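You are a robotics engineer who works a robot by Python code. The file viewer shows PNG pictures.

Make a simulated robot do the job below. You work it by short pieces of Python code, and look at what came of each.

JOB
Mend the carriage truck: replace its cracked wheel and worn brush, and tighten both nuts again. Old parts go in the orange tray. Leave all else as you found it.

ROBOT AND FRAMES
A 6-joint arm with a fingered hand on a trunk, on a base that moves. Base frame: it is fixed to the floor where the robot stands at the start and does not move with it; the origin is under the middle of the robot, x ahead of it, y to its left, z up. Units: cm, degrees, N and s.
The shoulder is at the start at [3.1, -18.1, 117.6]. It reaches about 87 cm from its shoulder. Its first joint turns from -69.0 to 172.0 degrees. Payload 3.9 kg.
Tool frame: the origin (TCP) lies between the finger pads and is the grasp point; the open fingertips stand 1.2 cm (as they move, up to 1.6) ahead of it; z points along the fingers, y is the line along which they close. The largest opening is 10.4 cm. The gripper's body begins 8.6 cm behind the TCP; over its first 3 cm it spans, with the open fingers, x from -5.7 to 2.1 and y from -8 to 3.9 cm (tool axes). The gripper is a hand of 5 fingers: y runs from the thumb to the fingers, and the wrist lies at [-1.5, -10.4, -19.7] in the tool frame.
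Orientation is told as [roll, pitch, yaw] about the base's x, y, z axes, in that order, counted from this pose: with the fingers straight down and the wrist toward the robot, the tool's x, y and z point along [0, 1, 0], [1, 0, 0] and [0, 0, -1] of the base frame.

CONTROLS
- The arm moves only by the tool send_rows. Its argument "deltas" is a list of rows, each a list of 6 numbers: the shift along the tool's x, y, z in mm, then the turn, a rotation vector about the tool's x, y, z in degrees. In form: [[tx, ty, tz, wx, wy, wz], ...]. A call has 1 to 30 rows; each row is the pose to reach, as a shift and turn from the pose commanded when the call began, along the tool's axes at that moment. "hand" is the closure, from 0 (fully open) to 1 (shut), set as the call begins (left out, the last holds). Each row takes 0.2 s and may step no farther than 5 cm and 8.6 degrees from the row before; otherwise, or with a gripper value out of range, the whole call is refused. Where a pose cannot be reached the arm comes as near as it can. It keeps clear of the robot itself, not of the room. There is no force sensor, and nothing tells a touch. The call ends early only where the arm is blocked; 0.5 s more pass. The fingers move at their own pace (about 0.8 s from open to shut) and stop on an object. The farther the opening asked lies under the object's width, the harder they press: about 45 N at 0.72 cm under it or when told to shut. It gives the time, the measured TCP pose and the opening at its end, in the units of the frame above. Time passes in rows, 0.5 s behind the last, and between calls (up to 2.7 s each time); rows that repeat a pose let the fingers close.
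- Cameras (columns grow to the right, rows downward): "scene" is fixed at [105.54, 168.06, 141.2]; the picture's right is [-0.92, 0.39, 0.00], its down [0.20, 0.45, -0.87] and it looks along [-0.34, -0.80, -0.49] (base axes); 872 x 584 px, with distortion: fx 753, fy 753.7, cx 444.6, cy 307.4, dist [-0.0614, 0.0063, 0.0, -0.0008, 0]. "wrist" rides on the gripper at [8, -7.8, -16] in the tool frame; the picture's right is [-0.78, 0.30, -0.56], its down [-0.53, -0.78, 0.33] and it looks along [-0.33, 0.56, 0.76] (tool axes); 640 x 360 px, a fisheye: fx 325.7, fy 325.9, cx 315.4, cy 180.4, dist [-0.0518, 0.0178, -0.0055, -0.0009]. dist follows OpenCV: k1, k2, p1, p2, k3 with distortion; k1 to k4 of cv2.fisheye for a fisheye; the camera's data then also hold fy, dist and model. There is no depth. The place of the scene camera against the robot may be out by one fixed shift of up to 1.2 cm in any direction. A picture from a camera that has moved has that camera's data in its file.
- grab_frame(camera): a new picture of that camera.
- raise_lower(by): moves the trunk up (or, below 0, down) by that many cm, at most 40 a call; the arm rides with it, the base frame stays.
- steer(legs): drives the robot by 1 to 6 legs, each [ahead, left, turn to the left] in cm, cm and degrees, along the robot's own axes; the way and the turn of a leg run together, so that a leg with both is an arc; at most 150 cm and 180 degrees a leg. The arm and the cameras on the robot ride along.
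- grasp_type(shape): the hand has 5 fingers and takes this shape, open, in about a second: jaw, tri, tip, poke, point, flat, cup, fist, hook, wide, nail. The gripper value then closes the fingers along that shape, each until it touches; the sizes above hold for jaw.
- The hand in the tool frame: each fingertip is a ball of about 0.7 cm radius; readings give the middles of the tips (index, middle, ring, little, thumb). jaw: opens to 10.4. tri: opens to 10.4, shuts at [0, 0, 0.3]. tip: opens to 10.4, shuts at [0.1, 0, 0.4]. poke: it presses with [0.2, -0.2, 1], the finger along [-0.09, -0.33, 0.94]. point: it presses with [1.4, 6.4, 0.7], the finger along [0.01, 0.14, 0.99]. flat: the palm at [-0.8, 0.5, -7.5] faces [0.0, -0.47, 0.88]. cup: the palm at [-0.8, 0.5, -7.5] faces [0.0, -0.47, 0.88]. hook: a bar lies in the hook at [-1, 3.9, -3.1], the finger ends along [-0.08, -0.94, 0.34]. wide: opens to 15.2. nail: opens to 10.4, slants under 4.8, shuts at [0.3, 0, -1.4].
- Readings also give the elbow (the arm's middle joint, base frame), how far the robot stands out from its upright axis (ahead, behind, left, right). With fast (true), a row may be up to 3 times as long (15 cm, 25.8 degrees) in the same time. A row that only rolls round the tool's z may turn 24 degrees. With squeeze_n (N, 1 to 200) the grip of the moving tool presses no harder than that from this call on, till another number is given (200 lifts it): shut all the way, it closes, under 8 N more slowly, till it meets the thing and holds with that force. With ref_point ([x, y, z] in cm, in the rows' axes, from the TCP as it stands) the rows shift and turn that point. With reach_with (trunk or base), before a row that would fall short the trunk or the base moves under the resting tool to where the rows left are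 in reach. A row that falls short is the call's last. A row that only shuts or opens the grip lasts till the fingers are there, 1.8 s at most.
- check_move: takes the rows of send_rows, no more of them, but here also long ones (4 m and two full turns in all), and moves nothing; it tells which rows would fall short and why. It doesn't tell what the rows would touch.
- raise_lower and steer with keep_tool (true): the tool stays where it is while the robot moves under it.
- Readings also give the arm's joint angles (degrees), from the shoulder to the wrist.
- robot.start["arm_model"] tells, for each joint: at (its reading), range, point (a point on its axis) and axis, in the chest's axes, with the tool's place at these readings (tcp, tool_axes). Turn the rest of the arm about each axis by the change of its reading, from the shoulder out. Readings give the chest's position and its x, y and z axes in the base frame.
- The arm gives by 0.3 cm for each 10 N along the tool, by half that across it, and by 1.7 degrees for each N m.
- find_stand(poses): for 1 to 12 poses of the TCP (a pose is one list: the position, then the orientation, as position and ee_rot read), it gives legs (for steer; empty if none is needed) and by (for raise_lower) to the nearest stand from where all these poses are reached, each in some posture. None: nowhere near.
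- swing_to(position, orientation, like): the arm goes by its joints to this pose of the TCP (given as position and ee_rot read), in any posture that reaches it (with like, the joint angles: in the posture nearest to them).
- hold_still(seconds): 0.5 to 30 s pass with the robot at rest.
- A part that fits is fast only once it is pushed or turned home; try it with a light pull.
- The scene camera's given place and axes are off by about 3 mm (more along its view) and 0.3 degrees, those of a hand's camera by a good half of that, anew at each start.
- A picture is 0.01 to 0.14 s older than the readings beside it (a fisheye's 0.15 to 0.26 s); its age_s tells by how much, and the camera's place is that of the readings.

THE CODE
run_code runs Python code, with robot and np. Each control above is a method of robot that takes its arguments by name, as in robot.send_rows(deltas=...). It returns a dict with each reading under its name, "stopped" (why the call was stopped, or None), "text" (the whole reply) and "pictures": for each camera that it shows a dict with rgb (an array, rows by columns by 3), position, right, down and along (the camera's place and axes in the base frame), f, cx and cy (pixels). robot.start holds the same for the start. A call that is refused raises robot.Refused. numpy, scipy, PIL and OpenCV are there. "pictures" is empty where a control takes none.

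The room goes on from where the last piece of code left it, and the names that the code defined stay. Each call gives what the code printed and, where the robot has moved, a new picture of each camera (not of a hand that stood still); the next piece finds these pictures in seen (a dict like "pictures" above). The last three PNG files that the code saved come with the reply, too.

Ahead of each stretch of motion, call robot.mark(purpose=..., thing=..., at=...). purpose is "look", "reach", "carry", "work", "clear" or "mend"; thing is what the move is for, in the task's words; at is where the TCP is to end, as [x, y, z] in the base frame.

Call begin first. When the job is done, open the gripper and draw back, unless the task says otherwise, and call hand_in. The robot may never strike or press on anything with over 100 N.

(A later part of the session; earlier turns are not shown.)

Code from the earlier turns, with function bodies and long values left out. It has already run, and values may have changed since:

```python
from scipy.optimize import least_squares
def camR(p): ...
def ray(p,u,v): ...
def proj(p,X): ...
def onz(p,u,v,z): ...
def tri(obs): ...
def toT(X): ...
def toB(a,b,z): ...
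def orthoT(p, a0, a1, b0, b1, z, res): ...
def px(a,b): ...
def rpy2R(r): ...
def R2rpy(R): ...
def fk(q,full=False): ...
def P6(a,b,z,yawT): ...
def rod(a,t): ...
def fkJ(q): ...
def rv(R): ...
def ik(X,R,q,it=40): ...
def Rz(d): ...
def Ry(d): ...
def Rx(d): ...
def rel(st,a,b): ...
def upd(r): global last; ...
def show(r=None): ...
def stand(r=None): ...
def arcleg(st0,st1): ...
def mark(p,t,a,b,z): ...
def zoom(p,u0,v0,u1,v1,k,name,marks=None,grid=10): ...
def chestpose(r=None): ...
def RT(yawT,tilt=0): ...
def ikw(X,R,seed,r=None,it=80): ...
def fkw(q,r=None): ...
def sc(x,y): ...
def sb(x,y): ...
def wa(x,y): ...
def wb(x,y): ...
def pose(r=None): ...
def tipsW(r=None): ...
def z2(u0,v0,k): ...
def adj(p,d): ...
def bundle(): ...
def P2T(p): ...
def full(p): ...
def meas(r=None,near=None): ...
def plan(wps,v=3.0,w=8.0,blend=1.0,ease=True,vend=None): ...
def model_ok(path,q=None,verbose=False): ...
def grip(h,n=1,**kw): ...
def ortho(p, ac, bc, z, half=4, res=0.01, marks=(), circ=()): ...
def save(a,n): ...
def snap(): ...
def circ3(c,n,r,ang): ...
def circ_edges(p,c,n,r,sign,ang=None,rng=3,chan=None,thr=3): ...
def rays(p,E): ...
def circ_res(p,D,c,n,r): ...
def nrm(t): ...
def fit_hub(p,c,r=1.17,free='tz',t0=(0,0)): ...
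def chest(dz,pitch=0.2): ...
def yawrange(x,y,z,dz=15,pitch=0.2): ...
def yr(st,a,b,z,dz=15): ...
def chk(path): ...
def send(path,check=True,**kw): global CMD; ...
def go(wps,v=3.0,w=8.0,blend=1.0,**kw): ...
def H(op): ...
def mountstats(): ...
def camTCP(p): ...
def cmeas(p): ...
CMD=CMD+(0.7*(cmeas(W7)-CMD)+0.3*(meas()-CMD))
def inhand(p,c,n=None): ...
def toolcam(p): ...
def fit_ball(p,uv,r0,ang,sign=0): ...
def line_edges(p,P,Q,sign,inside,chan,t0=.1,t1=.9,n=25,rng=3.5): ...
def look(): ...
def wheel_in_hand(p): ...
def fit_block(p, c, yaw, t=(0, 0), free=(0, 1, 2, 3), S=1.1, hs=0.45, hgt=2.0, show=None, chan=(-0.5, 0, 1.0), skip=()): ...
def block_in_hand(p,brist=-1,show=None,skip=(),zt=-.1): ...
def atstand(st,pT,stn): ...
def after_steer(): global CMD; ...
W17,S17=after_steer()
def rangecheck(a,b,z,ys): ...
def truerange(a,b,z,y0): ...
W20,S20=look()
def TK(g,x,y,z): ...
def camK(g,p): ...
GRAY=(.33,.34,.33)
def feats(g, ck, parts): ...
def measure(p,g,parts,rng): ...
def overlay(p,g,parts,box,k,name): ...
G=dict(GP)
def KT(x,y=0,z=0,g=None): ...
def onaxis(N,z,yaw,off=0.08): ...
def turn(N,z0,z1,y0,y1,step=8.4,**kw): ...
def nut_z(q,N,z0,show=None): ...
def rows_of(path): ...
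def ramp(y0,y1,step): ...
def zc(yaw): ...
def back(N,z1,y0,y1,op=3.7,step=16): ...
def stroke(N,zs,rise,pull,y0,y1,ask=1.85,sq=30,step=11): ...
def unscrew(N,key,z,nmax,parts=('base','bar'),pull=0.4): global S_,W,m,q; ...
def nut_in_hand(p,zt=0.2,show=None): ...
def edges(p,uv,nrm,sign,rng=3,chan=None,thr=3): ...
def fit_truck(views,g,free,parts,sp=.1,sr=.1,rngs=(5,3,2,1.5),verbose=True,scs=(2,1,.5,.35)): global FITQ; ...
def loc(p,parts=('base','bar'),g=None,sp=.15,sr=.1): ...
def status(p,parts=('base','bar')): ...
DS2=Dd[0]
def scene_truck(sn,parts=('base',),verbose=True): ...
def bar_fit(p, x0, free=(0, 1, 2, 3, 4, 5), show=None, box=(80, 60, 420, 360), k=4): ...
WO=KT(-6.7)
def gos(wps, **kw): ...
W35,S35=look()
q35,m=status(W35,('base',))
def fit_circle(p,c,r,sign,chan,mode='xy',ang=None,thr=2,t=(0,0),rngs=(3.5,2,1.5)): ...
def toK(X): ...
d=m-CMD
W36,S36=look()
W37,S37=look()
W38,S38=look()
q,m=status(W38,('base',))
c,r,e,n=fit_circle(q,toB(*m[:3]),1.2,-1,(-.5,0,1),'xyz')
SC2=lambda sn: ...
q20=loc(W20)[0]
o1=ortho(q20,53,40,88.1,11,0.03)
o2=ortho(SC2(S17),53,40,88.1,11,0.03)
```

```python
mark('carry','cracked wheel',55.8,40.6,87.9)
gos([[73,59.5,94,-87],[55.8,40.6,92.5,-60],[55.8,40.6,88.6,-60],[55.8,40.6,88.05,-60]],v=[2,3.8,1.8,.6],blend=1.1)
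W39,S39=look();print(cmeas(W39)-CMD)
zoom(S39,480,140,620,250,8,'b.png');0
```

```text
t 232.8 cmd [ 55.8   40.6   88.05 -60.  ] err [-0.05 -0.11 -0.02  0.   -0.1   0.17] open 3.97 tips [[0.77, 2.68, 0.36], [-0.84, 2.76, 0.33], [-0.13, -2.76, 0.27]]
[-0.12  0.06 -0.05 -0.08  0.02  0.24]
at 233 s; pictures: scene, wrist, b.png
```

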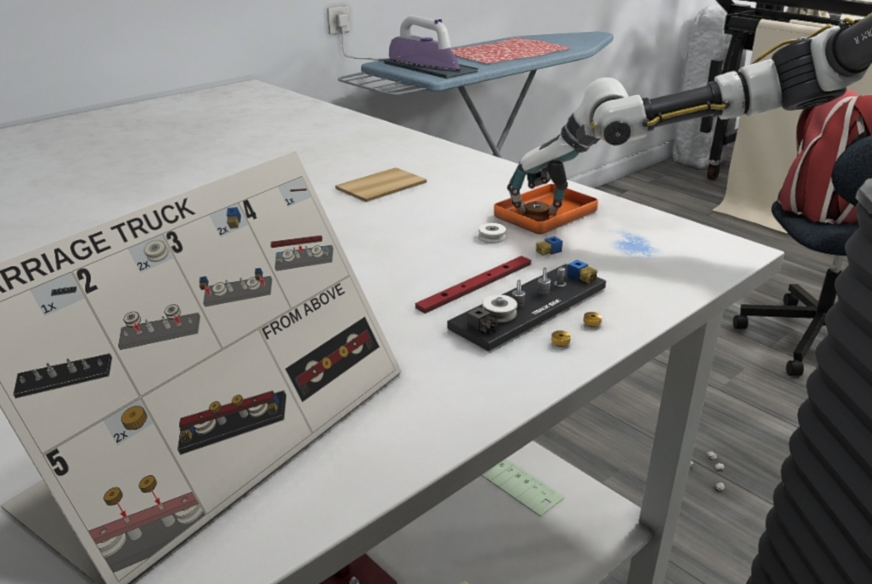

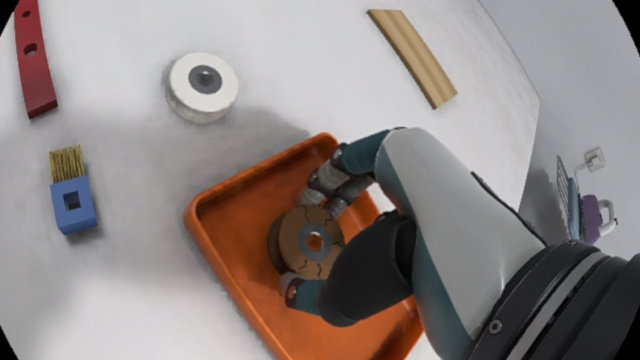

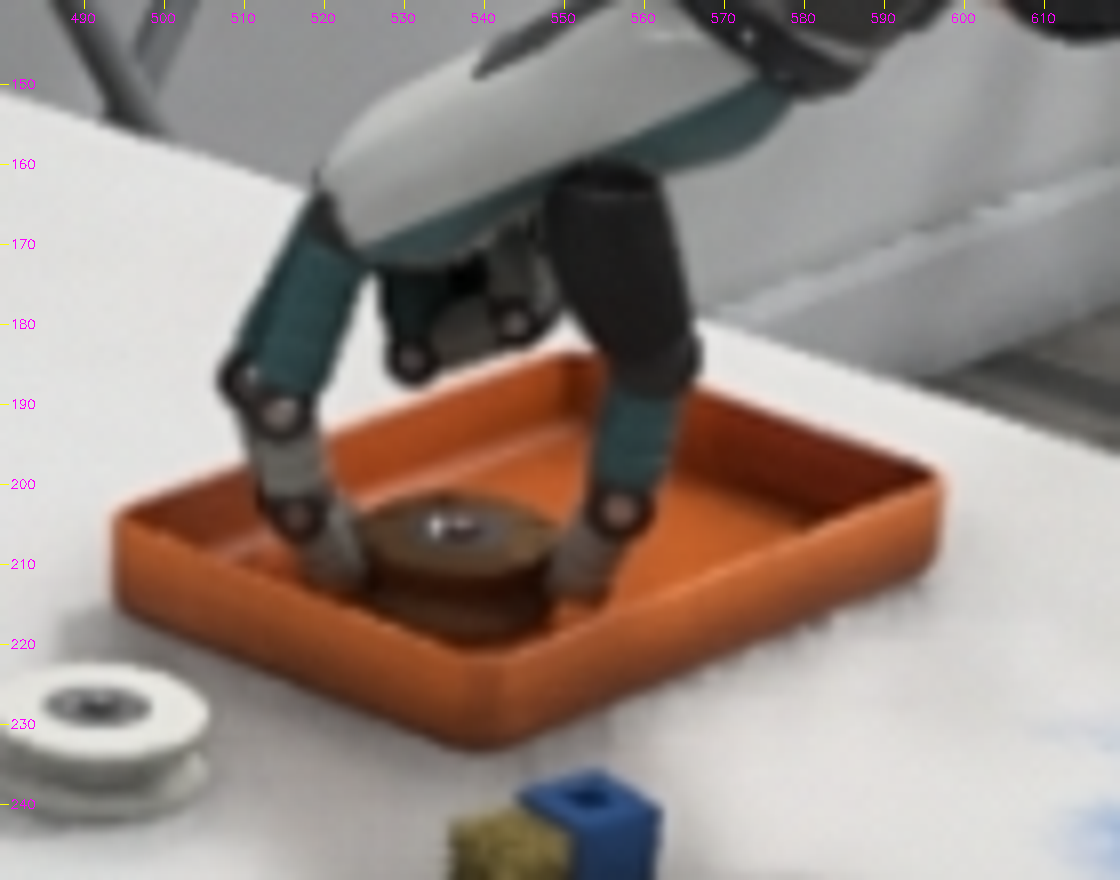

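```python
c,r,e,n=fit_circle(W39,onz(W39,205,79.5,87.6),1.2,+1,GRAY);print(toT(c),r,e,n);NW=toT(c)
xb,e,n=fit_block(W39,onz(W39,72,200,87.8),-11,free=(0,1,3),hs=.43,show='c.png');print(xb,e,n)
mark('clear','cracked wheel',55.8,40.6,92)
send([CMD]*2,hand=H(5.7))
mark('reach','new wheel',NW[0],NW[1],87.6)
gos([[55.8,40.6,92.5,-60],[NW[0]-1,NW[1],92.6,-72],[NW[0],NW[1],90.6,-75]],v=[2,3,1.5],blend=1.0)
W40,S40=look();print(cmeas(W40)-CMD)
for z in (87.5,87.7):
    c,r,e,n=fit_circle(W40,toB(NW[0],NW[1],z),1.2,+1,GRAY);print(toT(c),r,e,n,inhand(W40,c))
c,r,e,n=fit_circle(W40,toB(NW[0],NW[1],87.6),1.2,+1,GRAY,'xyz');print(toT(c),r,e,n,inhand(W40,c))
print(toT(tri([(W40,*proj(W40,c)[0]),(SC2(S40),491.7,227.8)])[0]))
zoom(S40,460,150,620,260,7,'b.png');0
```

```text
[67.89 40.97 87.6 ] 1.1698328638907305 0.004201151166099648 60
[ 64.1   51.53  87.8  -12.02   0.     0.  ] 0.49378810095753894 80
t 234.4 cmd [ 55.8   40.6   88.05 -60.  ] err [-0.04 -0.09  0.01  0.   -0.1   0.17] open 5.71 tips [[0.75, 3.56, 0.45], [-0.87, 3.61, 0.35], [-0.08, -3.7, 0.3]]
t 236.7 cmd [ 67.89  40.97  90.6  -75.  ] err [ 0.14 -0.05 -0.02  0.3   0.26  0.18] open 5.71 tips [[0.75, 3.56, 0.45], [-0.87, 3.61, 0.35], [-0.08, -3.7, 0.3]]
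[ 0.18 -0.1  -0.12  0.18  0.32  0.16]
[68.18 40.99 87.5 ] 1.1604238518986238 0.00588843745168377 60 [ 0.14 -0.08  2.98]
[68.25 41.09 87.7 ] 1.149071153337405 0.006459542741442448 60 [ 0.23 -0.16  2.78]
[67.99 40.68 86.85] 1.2 0.006267624005693584 60 [-0.13  0.18  3.62]
[68.21 41.03 87.58]
at 237 s; pictures: scene, wrist, c.png, b.png
```

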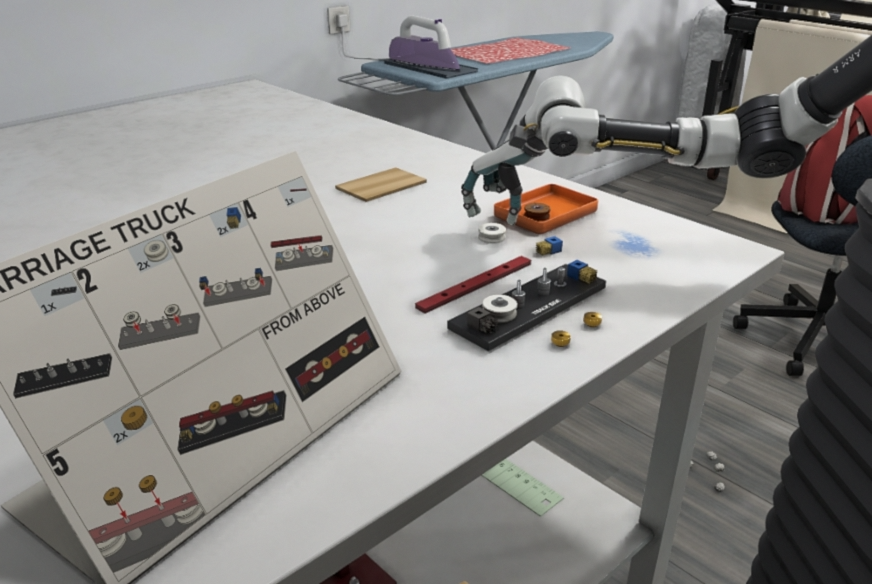

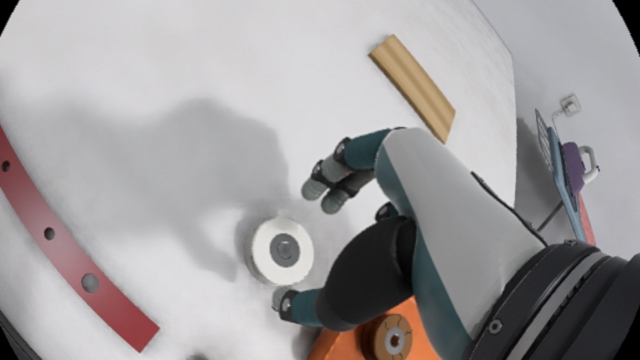

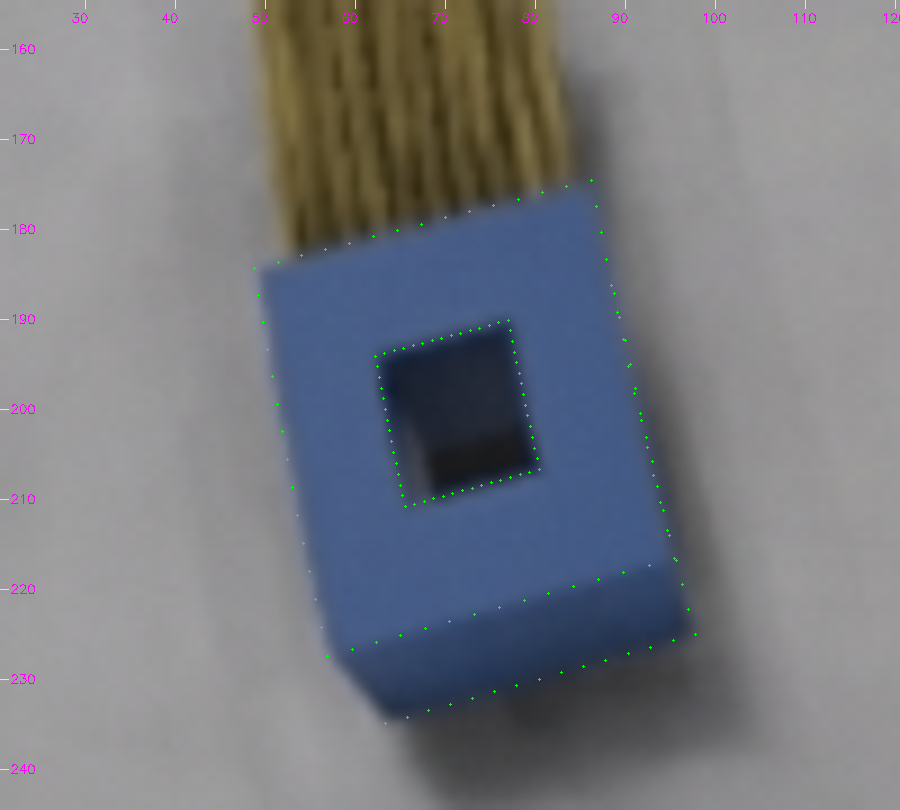

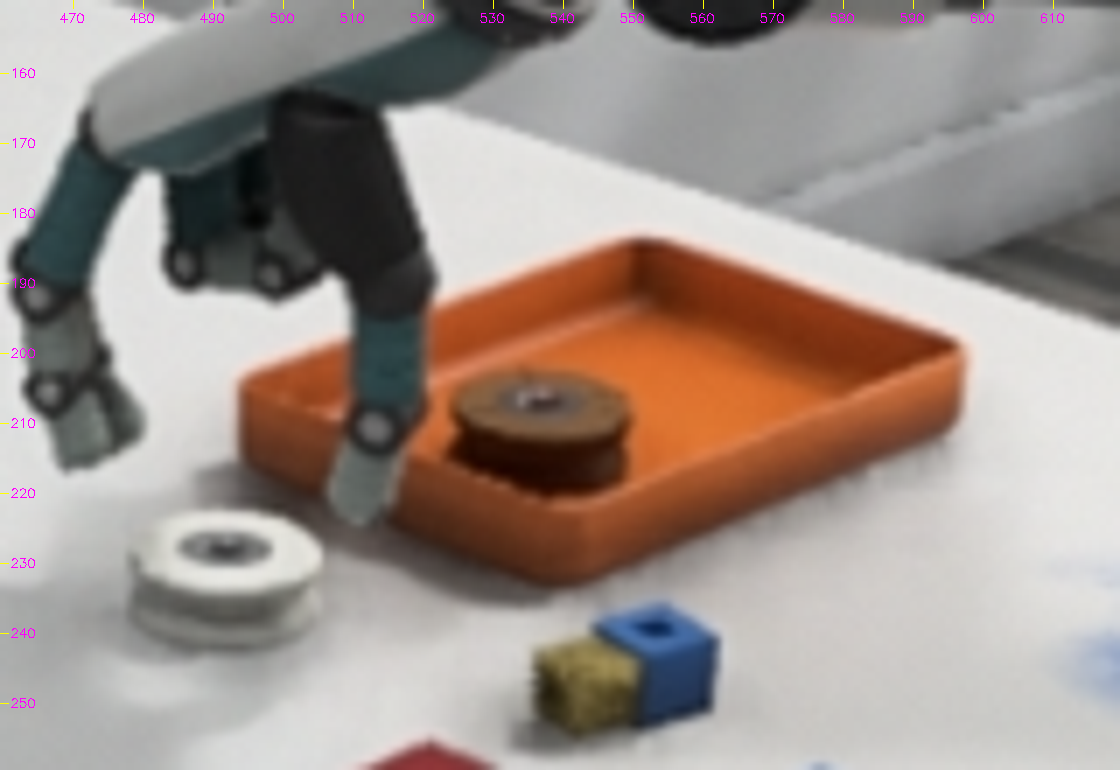

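```python
def toolshift(dx,dy,dz=0):
    y=np.radians(CMD[3]);return np.array([-dx*np.sin(y)+dy*np.cos(y),dx*np.cos(y)+dy*np.sin(y),-dz,0,0,0])
p=CMD+toolshift(.18,-.15);p[2]=87.7;p[4:]=[-.25,-.15]
gos([p],v=1.2,blend=.7,hand=H(6.2))
W41,S41=look();print(cmeas(W41)-CMD)
c,r,e,n=fit_circle(W41,toB(68.1,41,87.6),1.2,+1,GRAY);ih=inhand(W41,c);print(toT(c),r,e,n,ih)
zoom(W41,230,160,390,320,6,'a.png')
if abs(ih[0])<.15 and abs(ih[1]-.05)<.22:
    grip(H(3.6),squeeze_n=18)
    W42,S42=look();c,t=wheel_in_hand(W42);zoom(W42,230,160,390,320,6,'b.png')
```

```text
t 238.2 cmd [ 68.03  41.16  87.7  -75.  ] err [ 0.01 -0.15 -0.05  0.4   0.18  0.03] open 6.05 tips [[0.72, 3.79, 0.38], [-0.99, 3.82, 0.36], [-0.01, -3.86, 0.24]]
[ 0.05 -0.19 -0.02  0.29  0.11 -0.1 ]
[68.   40.84 87.6 ] 1.1697962676878109 0.005959697338704828 60 [-0.11  0.11  0.08]
t 239.6 cmd [ 68.03  41.16  87.7  -75.  ] err [-0.02 -0.15 -0.07  0.4   0.18  0.03] open 3.99 tips [[0.92, 2.65, 0.45], [-0.93, 2.82, 0.38], [0.13, -2.68, 0.28]]
wheel [67.87 40.83 87.39] [0.21 0.29] 0.007 60 (array([-0.22,  0.1 ,  0.28]), array([ 0.01, -0.  , -1.  ]))
at 240 s; pictures: scene, wrist, a.png, b.png
```

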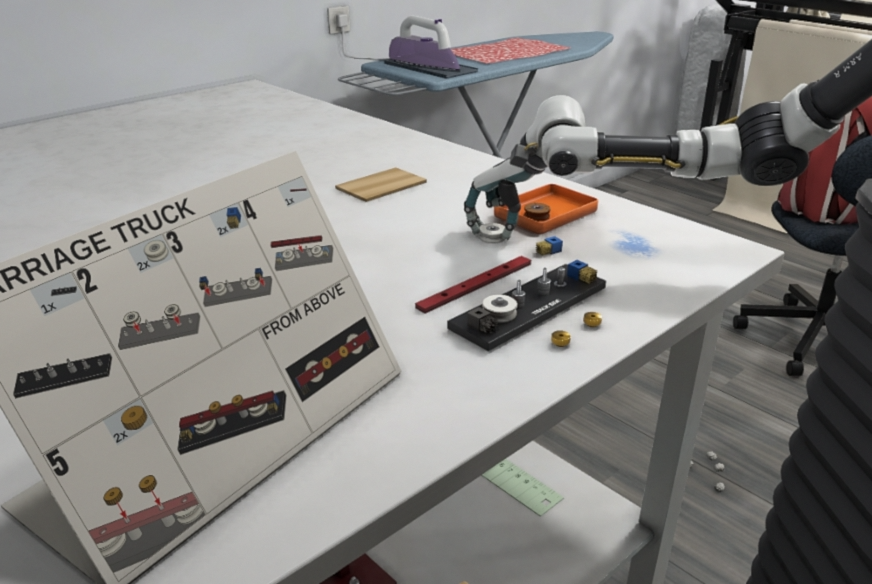

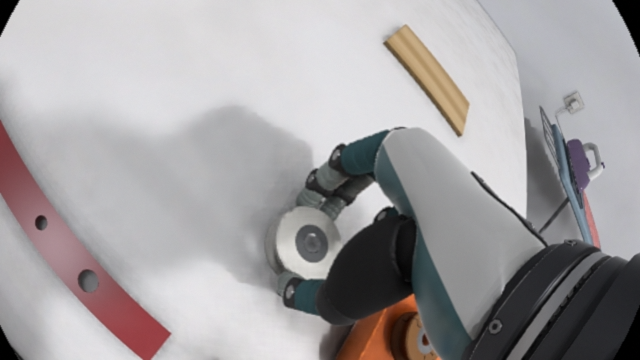

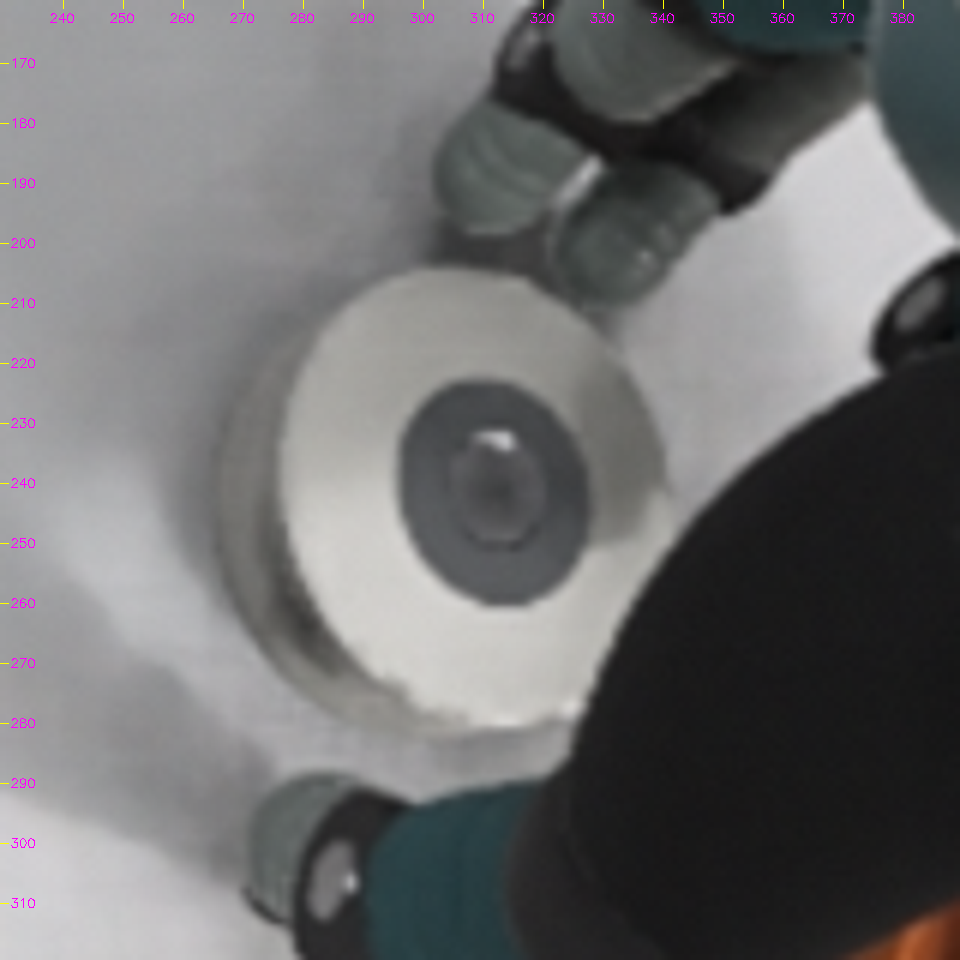

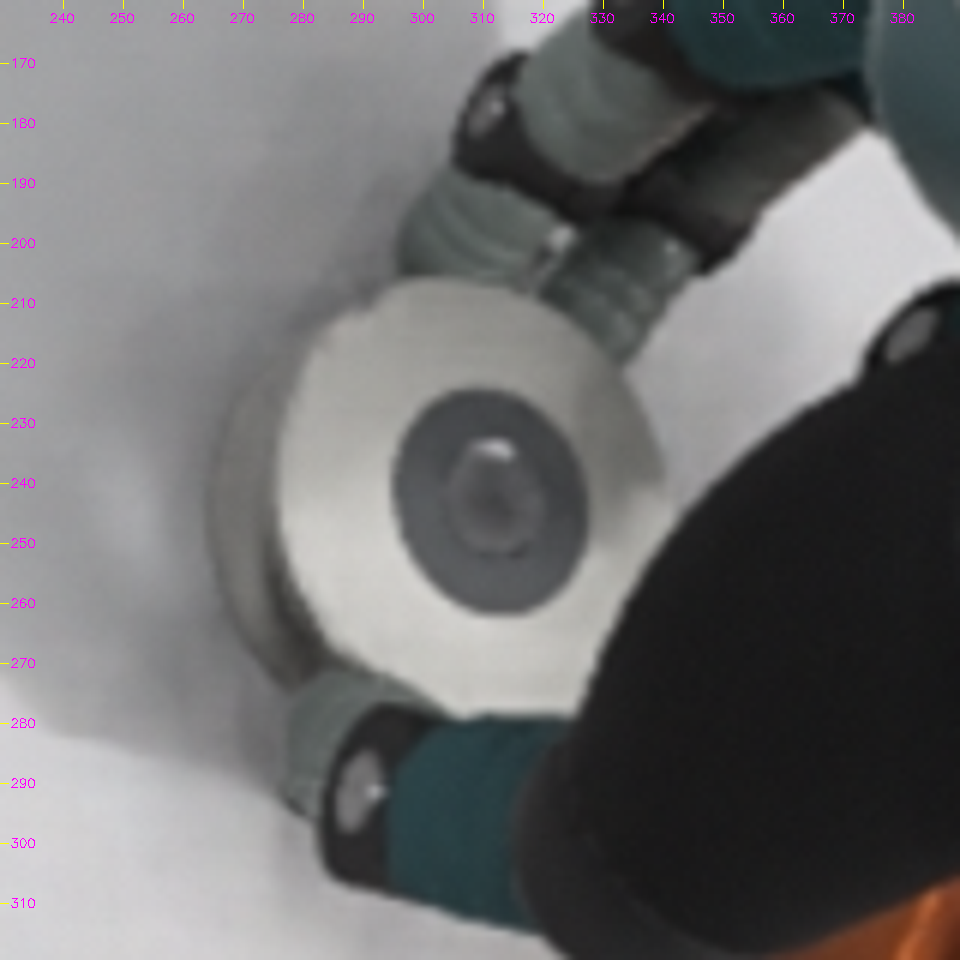

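```python
mark('carry','new wheel',WO[0],WO[1],89.2)
gos([[68.2,41.5,93,-75],[WO[0]-.5,WO[1]-1.5,94,-85],[WO[0]-.08,WO[1]+.1,92.3,-89.4]],v=[1.8,3.2,1.0],blend=1.1)
W43,S43=look();q,m=status(W43,('base',))
def wheel_pose(q,sn,c0,show=True,brown=False):
    c,r,e,n=fit_circle(q,c0,1.2,-1 if brown else +1,(-.5,0,1) if brown else GRAY);uvw=proj(q,c)[0]
    cs,rs,es,ns=fit_circle(sn,c0,1.2,-1 if brown else +1,(-.5,0,1) if brown else GRAY,rngs=(2.5,1.5,1.5));uvs=proj(sn,cs)[0]
    X,er=tri([(q,*uvw),(sn,*uvs)]);print('  hub px',uvw,uvs,'r',round(r,3),round(rs,3),ns,'-> truck frame',toK(X),er,'in hand',inhand(q,X));return X
X=wheel_pose(q,SC2(S43),toB(*m[:3]))
print('old wheel, as a reference:');wheel_pose(q35,SC2(S35),TK(G,-6.7,0,89.2)[0],brown=True);wheel_pose(q35,SC2(S35),TK(G,6.7,0,89.2)[0])
wheel_in_hand(q)
zoom(W43,210,160,390,340,5,'a.png');zoom(S43,510,220,620,310,10,'b.png');0
```

```text
t 242.9 cmd [ 75.02  62.05  92.3  -89.4 ] err [-0.01 -0.17 -0.05 -0.1  -0.1   0.1 ] open 3.97 tips [[0.92, 2.65, 0.45], [-0.93, 2.82, 0.38], [0.03, -2.66, 0.28]]
  view shift [ 0.01 -0.01  0.01 -0.03  0.09  0.3 ] true TCP [ 74.98  61.95  92.23 -89.22  -0.09   0.23] true-CMD [-0.04 -0.09 -0.07  0.18 -0.09  0.23] (0.24, 89)
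  hub px [312.96 242.92] [562.85 254.42] r 1.165 1.139 49 -> truck frame [-7.11 -0.12 91.97] [array([0.1, 0.2]), array([-0.1, -0.1])] in hand [-0.29  0.13  0.26]
old wheel, as a reference:
  hub px [284.72 252.47] [560.8  272.23] r 1.205 1.185 59 -> truck frame [-6.71  0.03 89.22] [array([0.1, 0.7]), array([-0.3, -0.1])] in hand [-0.1  -0.15  3.32]
  hub px [115.54 143.84] [499.13 302.29] r 1.192 1.151 55 -> truck frame [ 6.68  0.01 89.25] [array([-0. ,  0.3]), array([-0.1, -0.1])] in hand [13.3  -0.13  3.3 ]
wheel [74.69 61.8  91.95] [-0.16  0.31] 0.007 60 (array([-0.29,  0.15,  0.28]), array([-0.01, -0.  , -1.  ]))
at 243 s; pictures: scene, wrist, a.png, b.png
```

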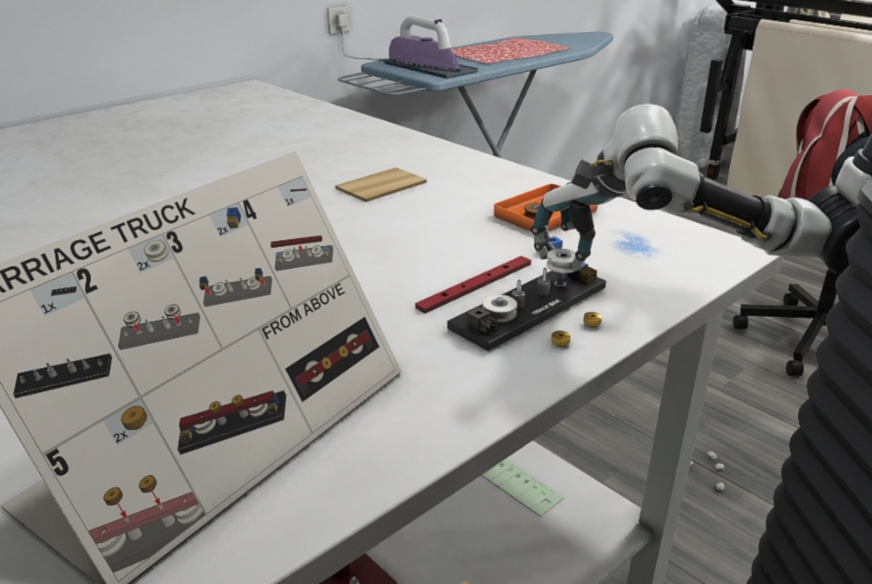

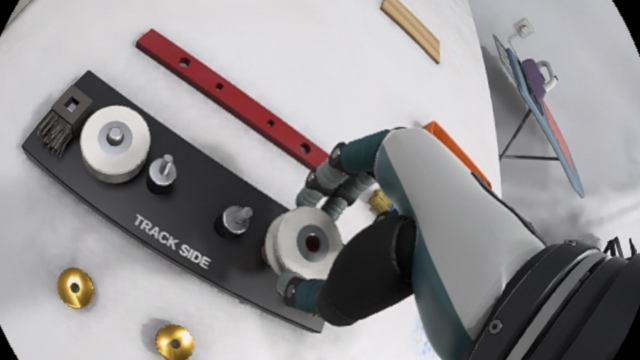

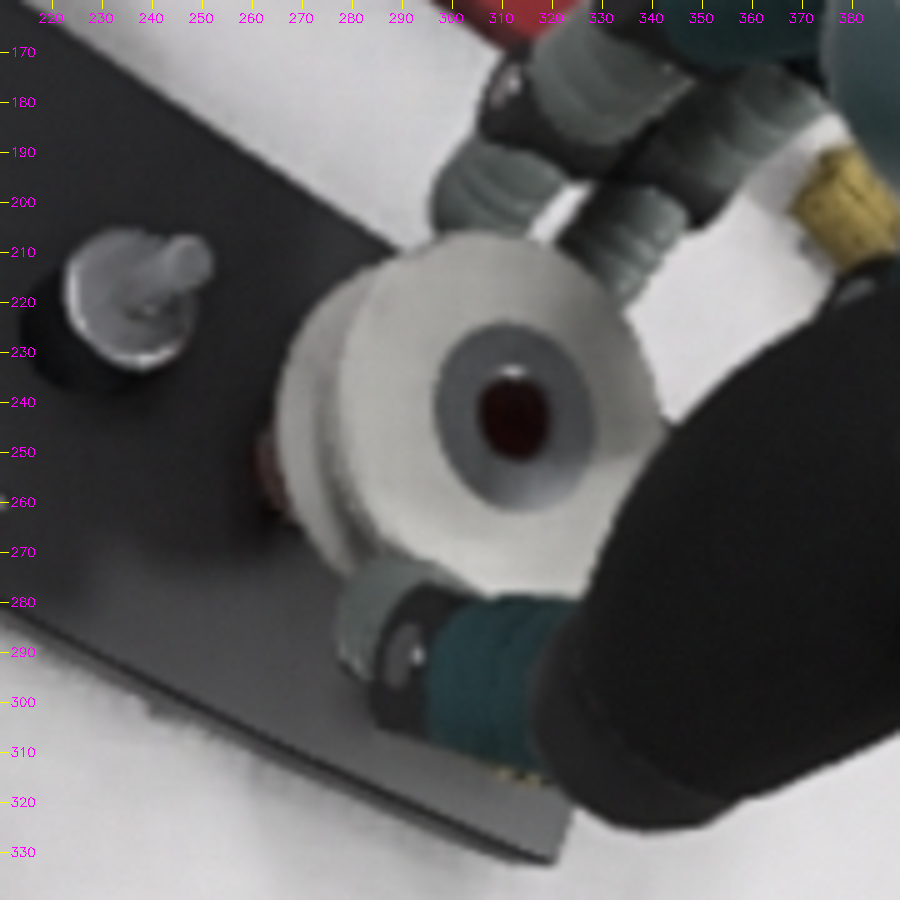

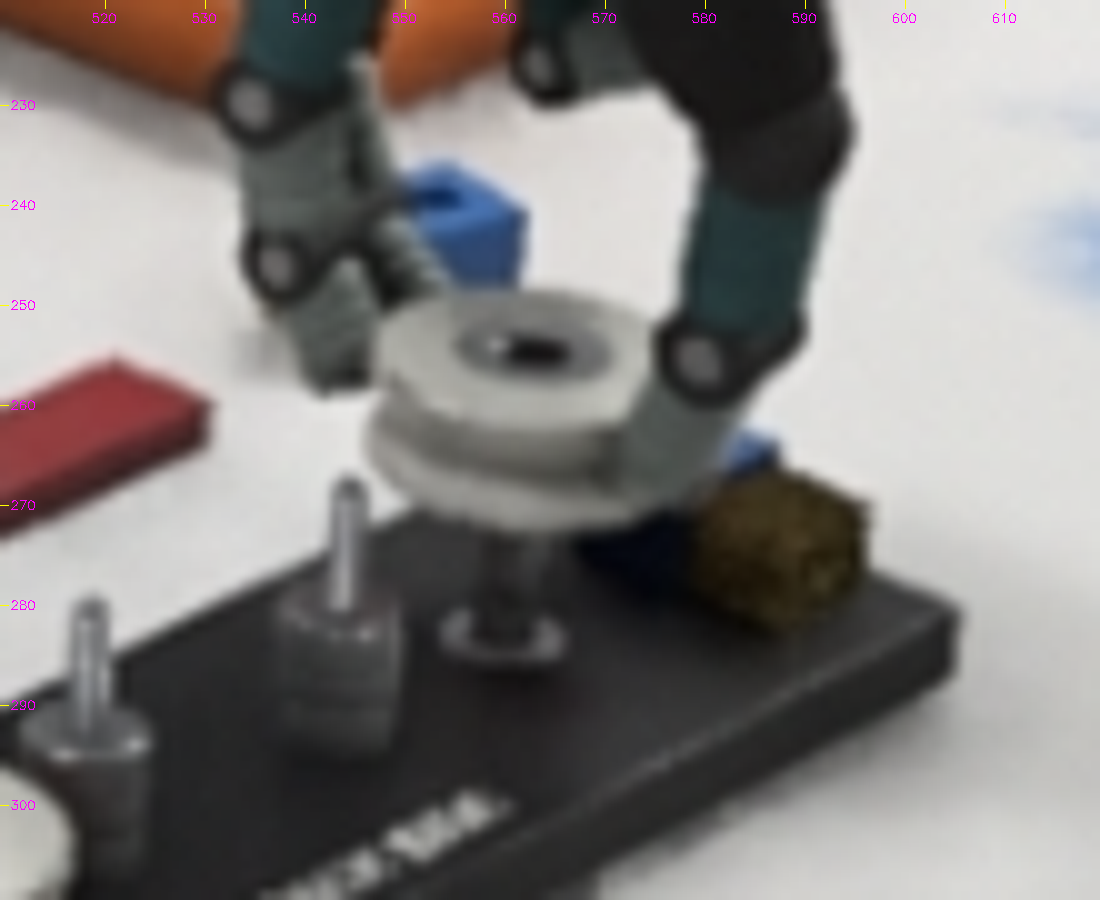

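```python
print('old wheel in hand, same method:');wheel_pose(loc(W38,('base',))[0],SC2(S38),toB(75,62,92.8),brown=True)
p=CMD+[0.3,0.12,0,0,0,0];send([p,p])
W44,S44=look();q,m=status(W44,('base',));X=wheel_pose(q,SC2(S44),toB(*m[:3]));wheel_in_hand(q)
zoom(W44,210,160,390,340,5,'a.png');zoom(S44,510,220,620,310,10,'b.png');0
```

```text
old wheel in hand, same method:
  hub px [314.35 241.86] [562.88 249.93] r 1.206 1.174 60 -> truck frame [-6.91 -0.06 92.79] [array([0.1, 0.5]), array([-0.2, -0.1])] in hand [-0.2   0.06 -0.06]
t 243.7 cmd [ 75.32  62.17  92.3  -89.4 ] err [-0.15 -0.08 -0.02 -0.1  -0.    0.1 ] open 3.91 tips [[0.82, 2.63, 0.45], [-0.93, 2.82, 0.38], [0.03, -2.66, 0.28]]
  view shift [ 0.12 -0.11 -0.04 -0.01  0.01  0.12] true TCP [ 75.36  62.19  92.21 -89.38   0.05   0.25] true-CMD [ 0.04  0.02 -0.09  0.02  0.05  0.25] (0.09, 86)
  hub px [312.87 243.13] [562.73 255.34] r 1.169 1.153 49 -> truck frame [-6.65  0.2  92.08] [array([0.1, 0.3]), array([-0.1, -0.1])] in hand [-0.22  0.04  0.13]
wheel [75.09 62.07 91.96] [ 0.75 -0.35] 0.008 60 (array([-0.27,  0.12,  0.25]), array([ 0.01,  0.01, -1.  ]))
at 244 s; pictures: scene, wrist, a.png, b.png
```

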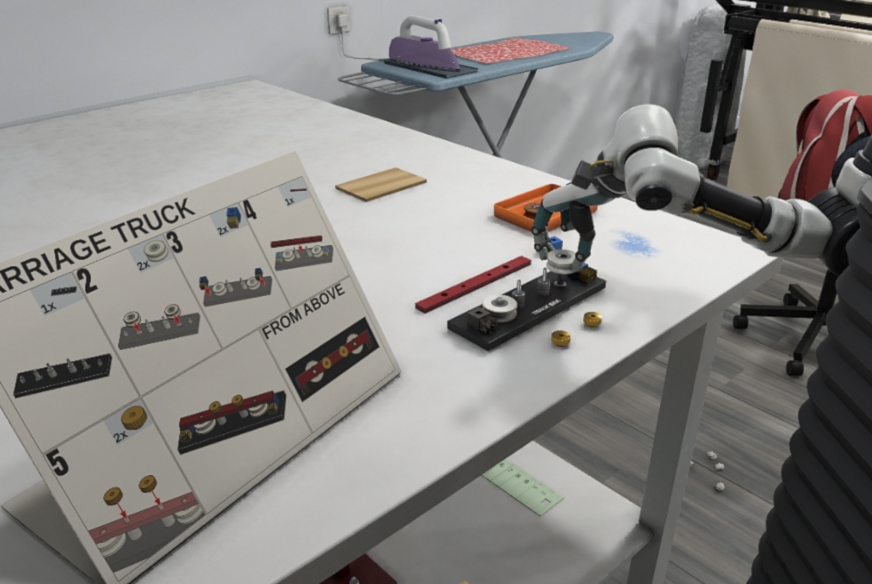

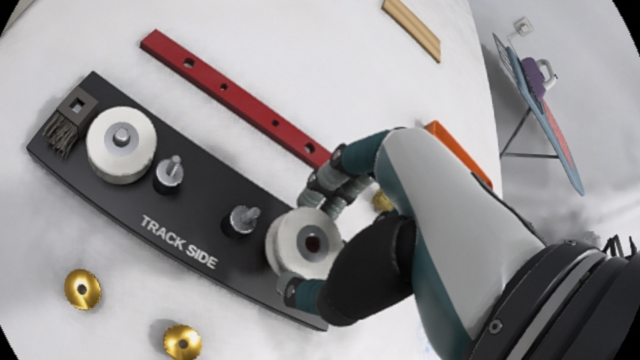

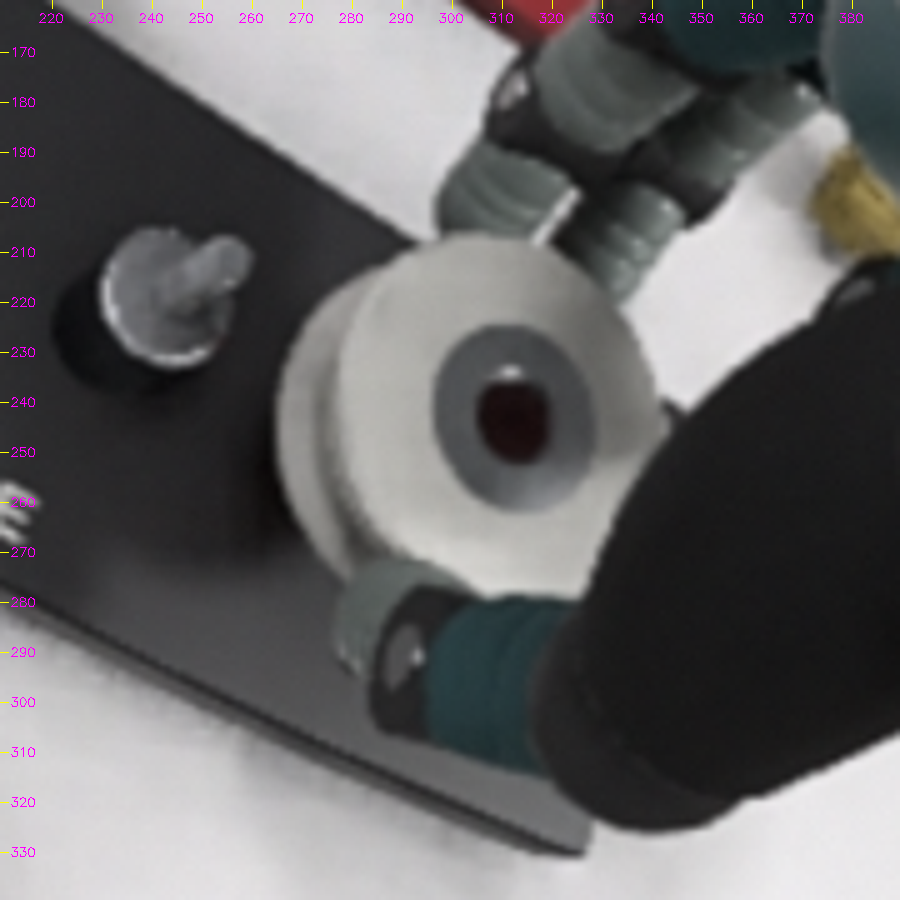

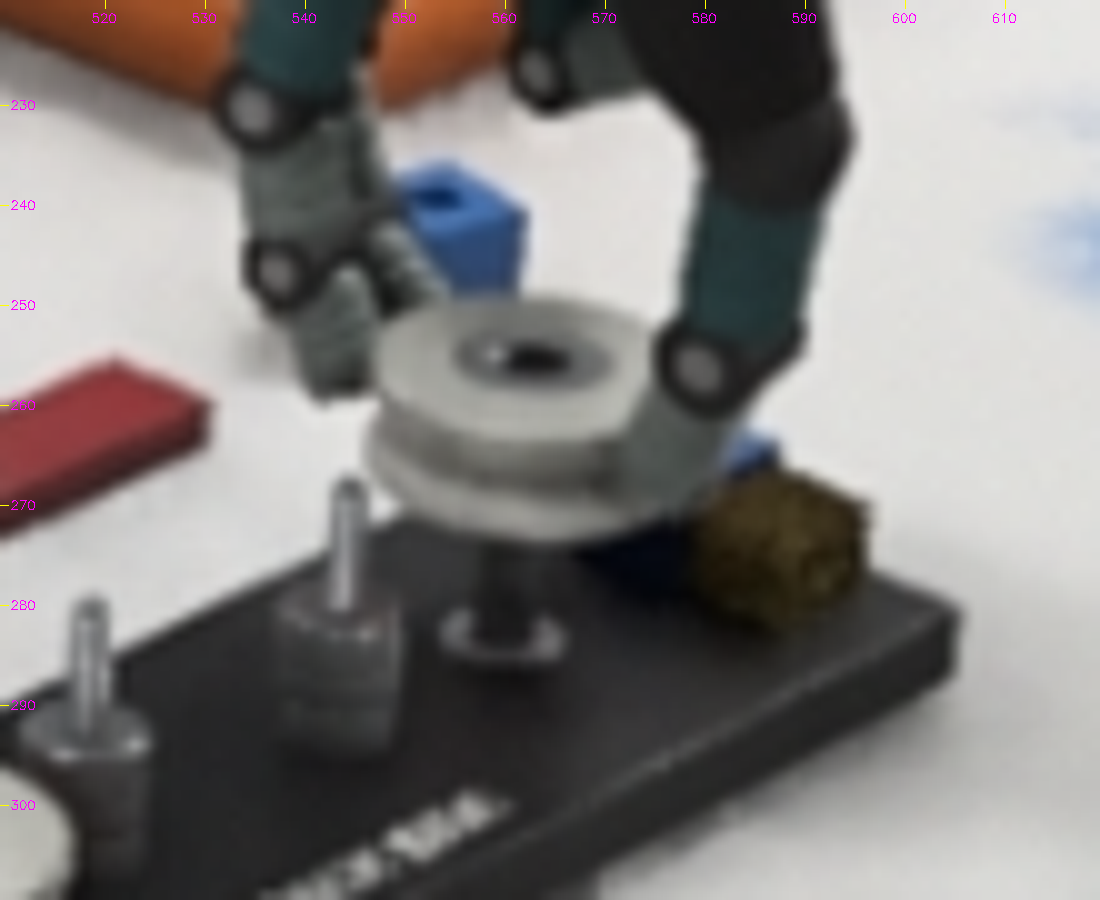

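```python
p=CMD+[-0.03,-0.15,0,0,0,-.15];send([p]+[p+[0,0,-d,0,0,0] for d in (.2,.4,.6,.75,.75)])
W45,S45=look();q,m=status(W45,('base',));X=wheel_pose(q,SC2(S45),toB(*m[:3]));wheel_in_hand(q)
zoom(W45,210,160,390,340,5,'a.png');zoom(S45,510,220,620,310,10,'b.png');0
```

```text
t 245.0 cmd [ 75.29  62.02  91.55 -89.4 ] err [ 0.01  0.01 -0.09 -0.1  -0.    0.25] open 3.91 tips [[0.82, 2.63, 0.45], [-0.93, 2.82, 0.38], [0.03, -2.66, 0.28]]
  view shift [ 0.1  -0.07  0.1  -0.01  0.01  0.04] true TCP [ 75.36  61.96  91.51 -89.37  -0.07   0.18] true-CMD [ 0.07 -0.06 -0.04  0.03 -0.07  0.33] (0.11, 87)
  hub px [312.84 243.22] [561.36 259.85] r 1.171 1.169 44 -> truck frame [-6.76 -0.09 91.21] [array([0.1, 0.7]), array([-0.3, -0.1])] in hand [-0.32  0.1   0.3 ]
wheel [75.1  61.86 91.3 ] [ 0.59 -0.36] 0.007 60 (array([-0.26,  0.1 ,  0.22]), array([ 0.01,  0.01, -1.  ]))
at 245 s; pictures: scene, wrist, a.png, b.png
```

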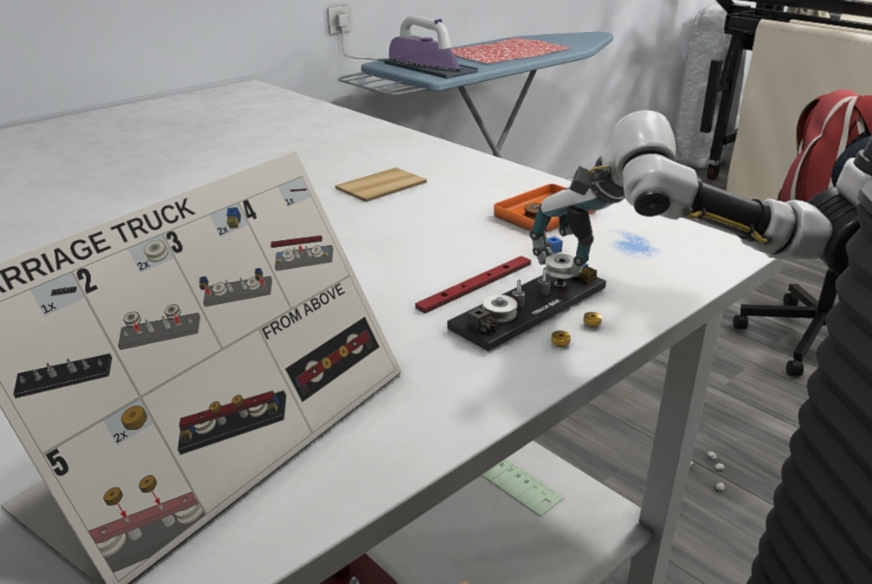

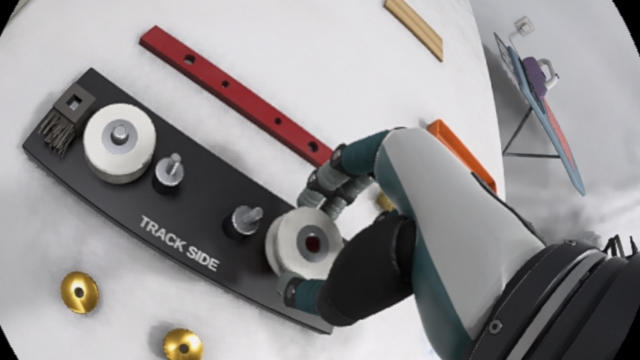

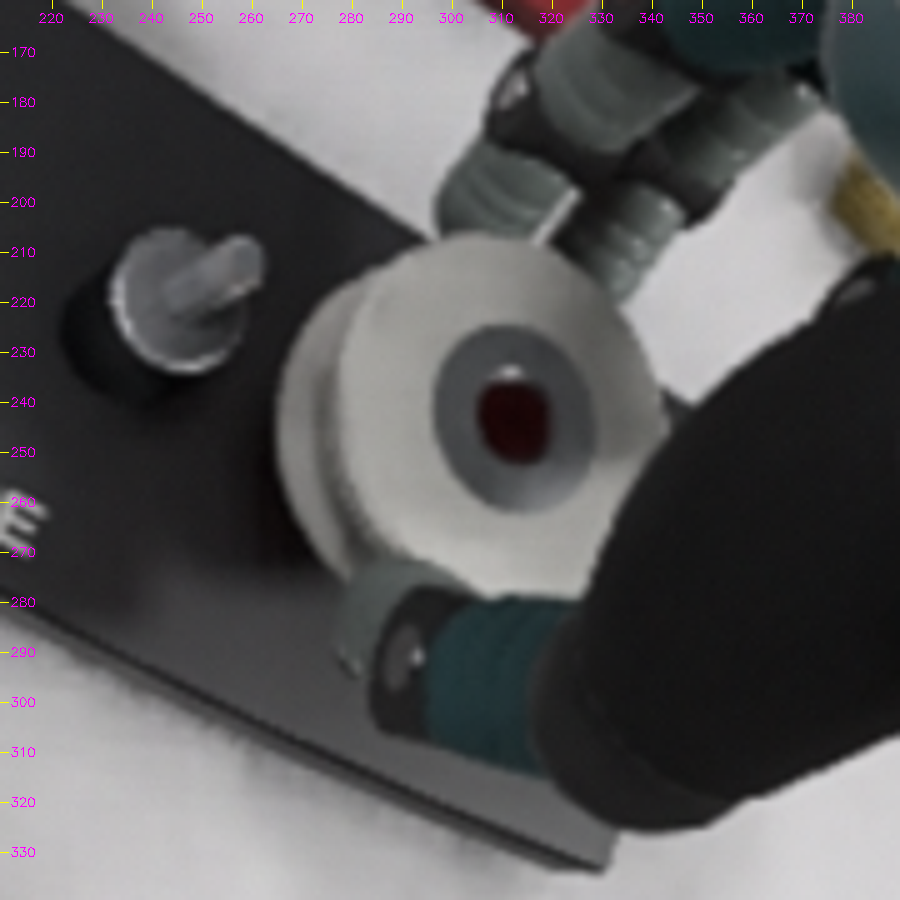

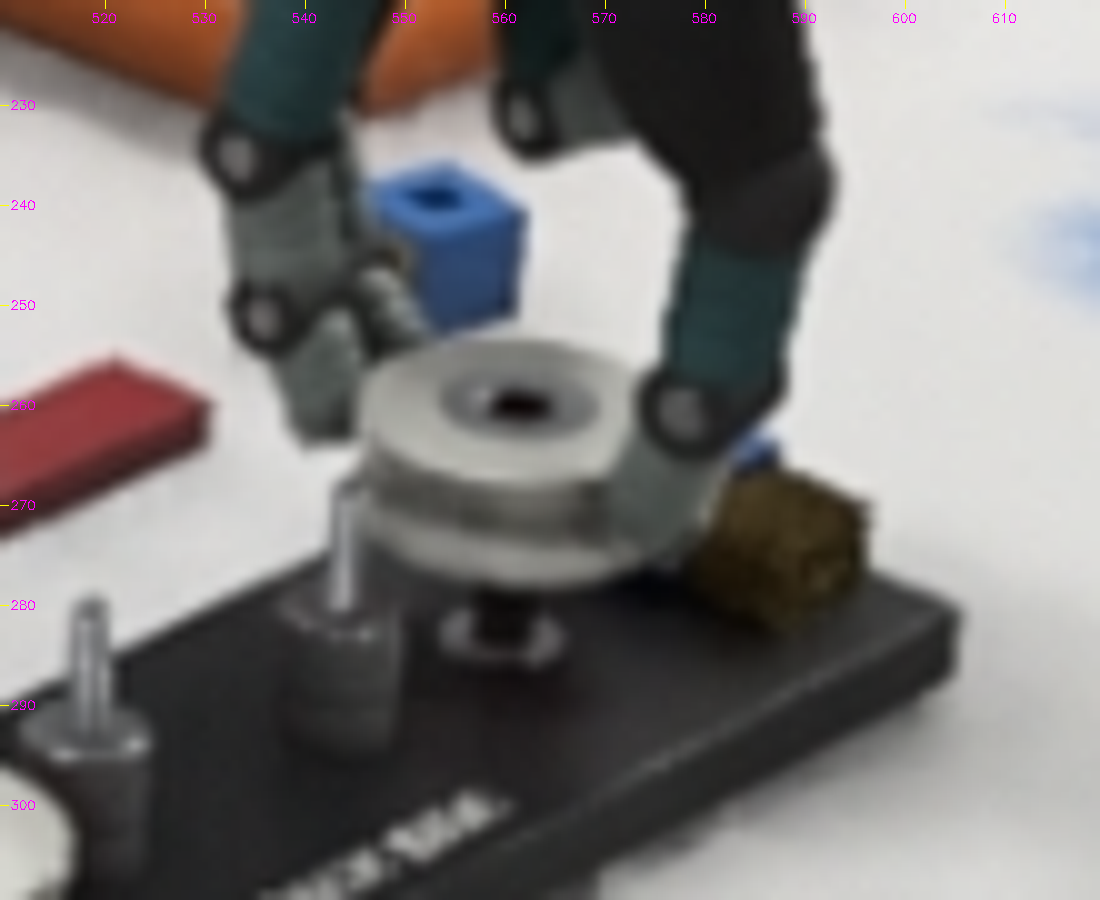

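```python
gos([CMD+[0,0.04,-2.25,0,0,0]],v=0.55,blend=.5)
W46,S46=look();q,m=status(W46,('base',));X=wheel_pose(q,SC2(S46),TK(G,-6.7,0,89.2)[0])
zoom(W46,210,160,390,340,5,'a.png');zoom(S46,470,220,620,330,8,'b.png');0
```

```text
t 246.5 cmd [ 75.29  62.06  89.3  -89.4 ] err [-0.04 -0.03  0.15 -0.1  -0.2   0.15] open 3.91 tips [[0.82, 2.63, 0.45], [-0.93, 2.82, 0.38], [0.03, -2.66, 0.28]]
  view shift [ 0.05 -0.09 -0.03 -0.01  0.04  0.08] true TCP [ 75.32  62.06  89.37 -89.35  -0.17   0.15] true-CMD [ 0.03  0.01  0.07  0.05 -0.17  0.3 ] (0.1, 67)
  hub px [312.99 243.05] [560.89 272.17] r 1.182 1.138 50 -> truck frame [-6.71  0.07 89.24] [array([0. , 0.5]), array([-0.2, -0.1])] in hand [-0.23  0.04  0.13]
at 247 s; pictures: scene, wrist, a.png, b.png
```

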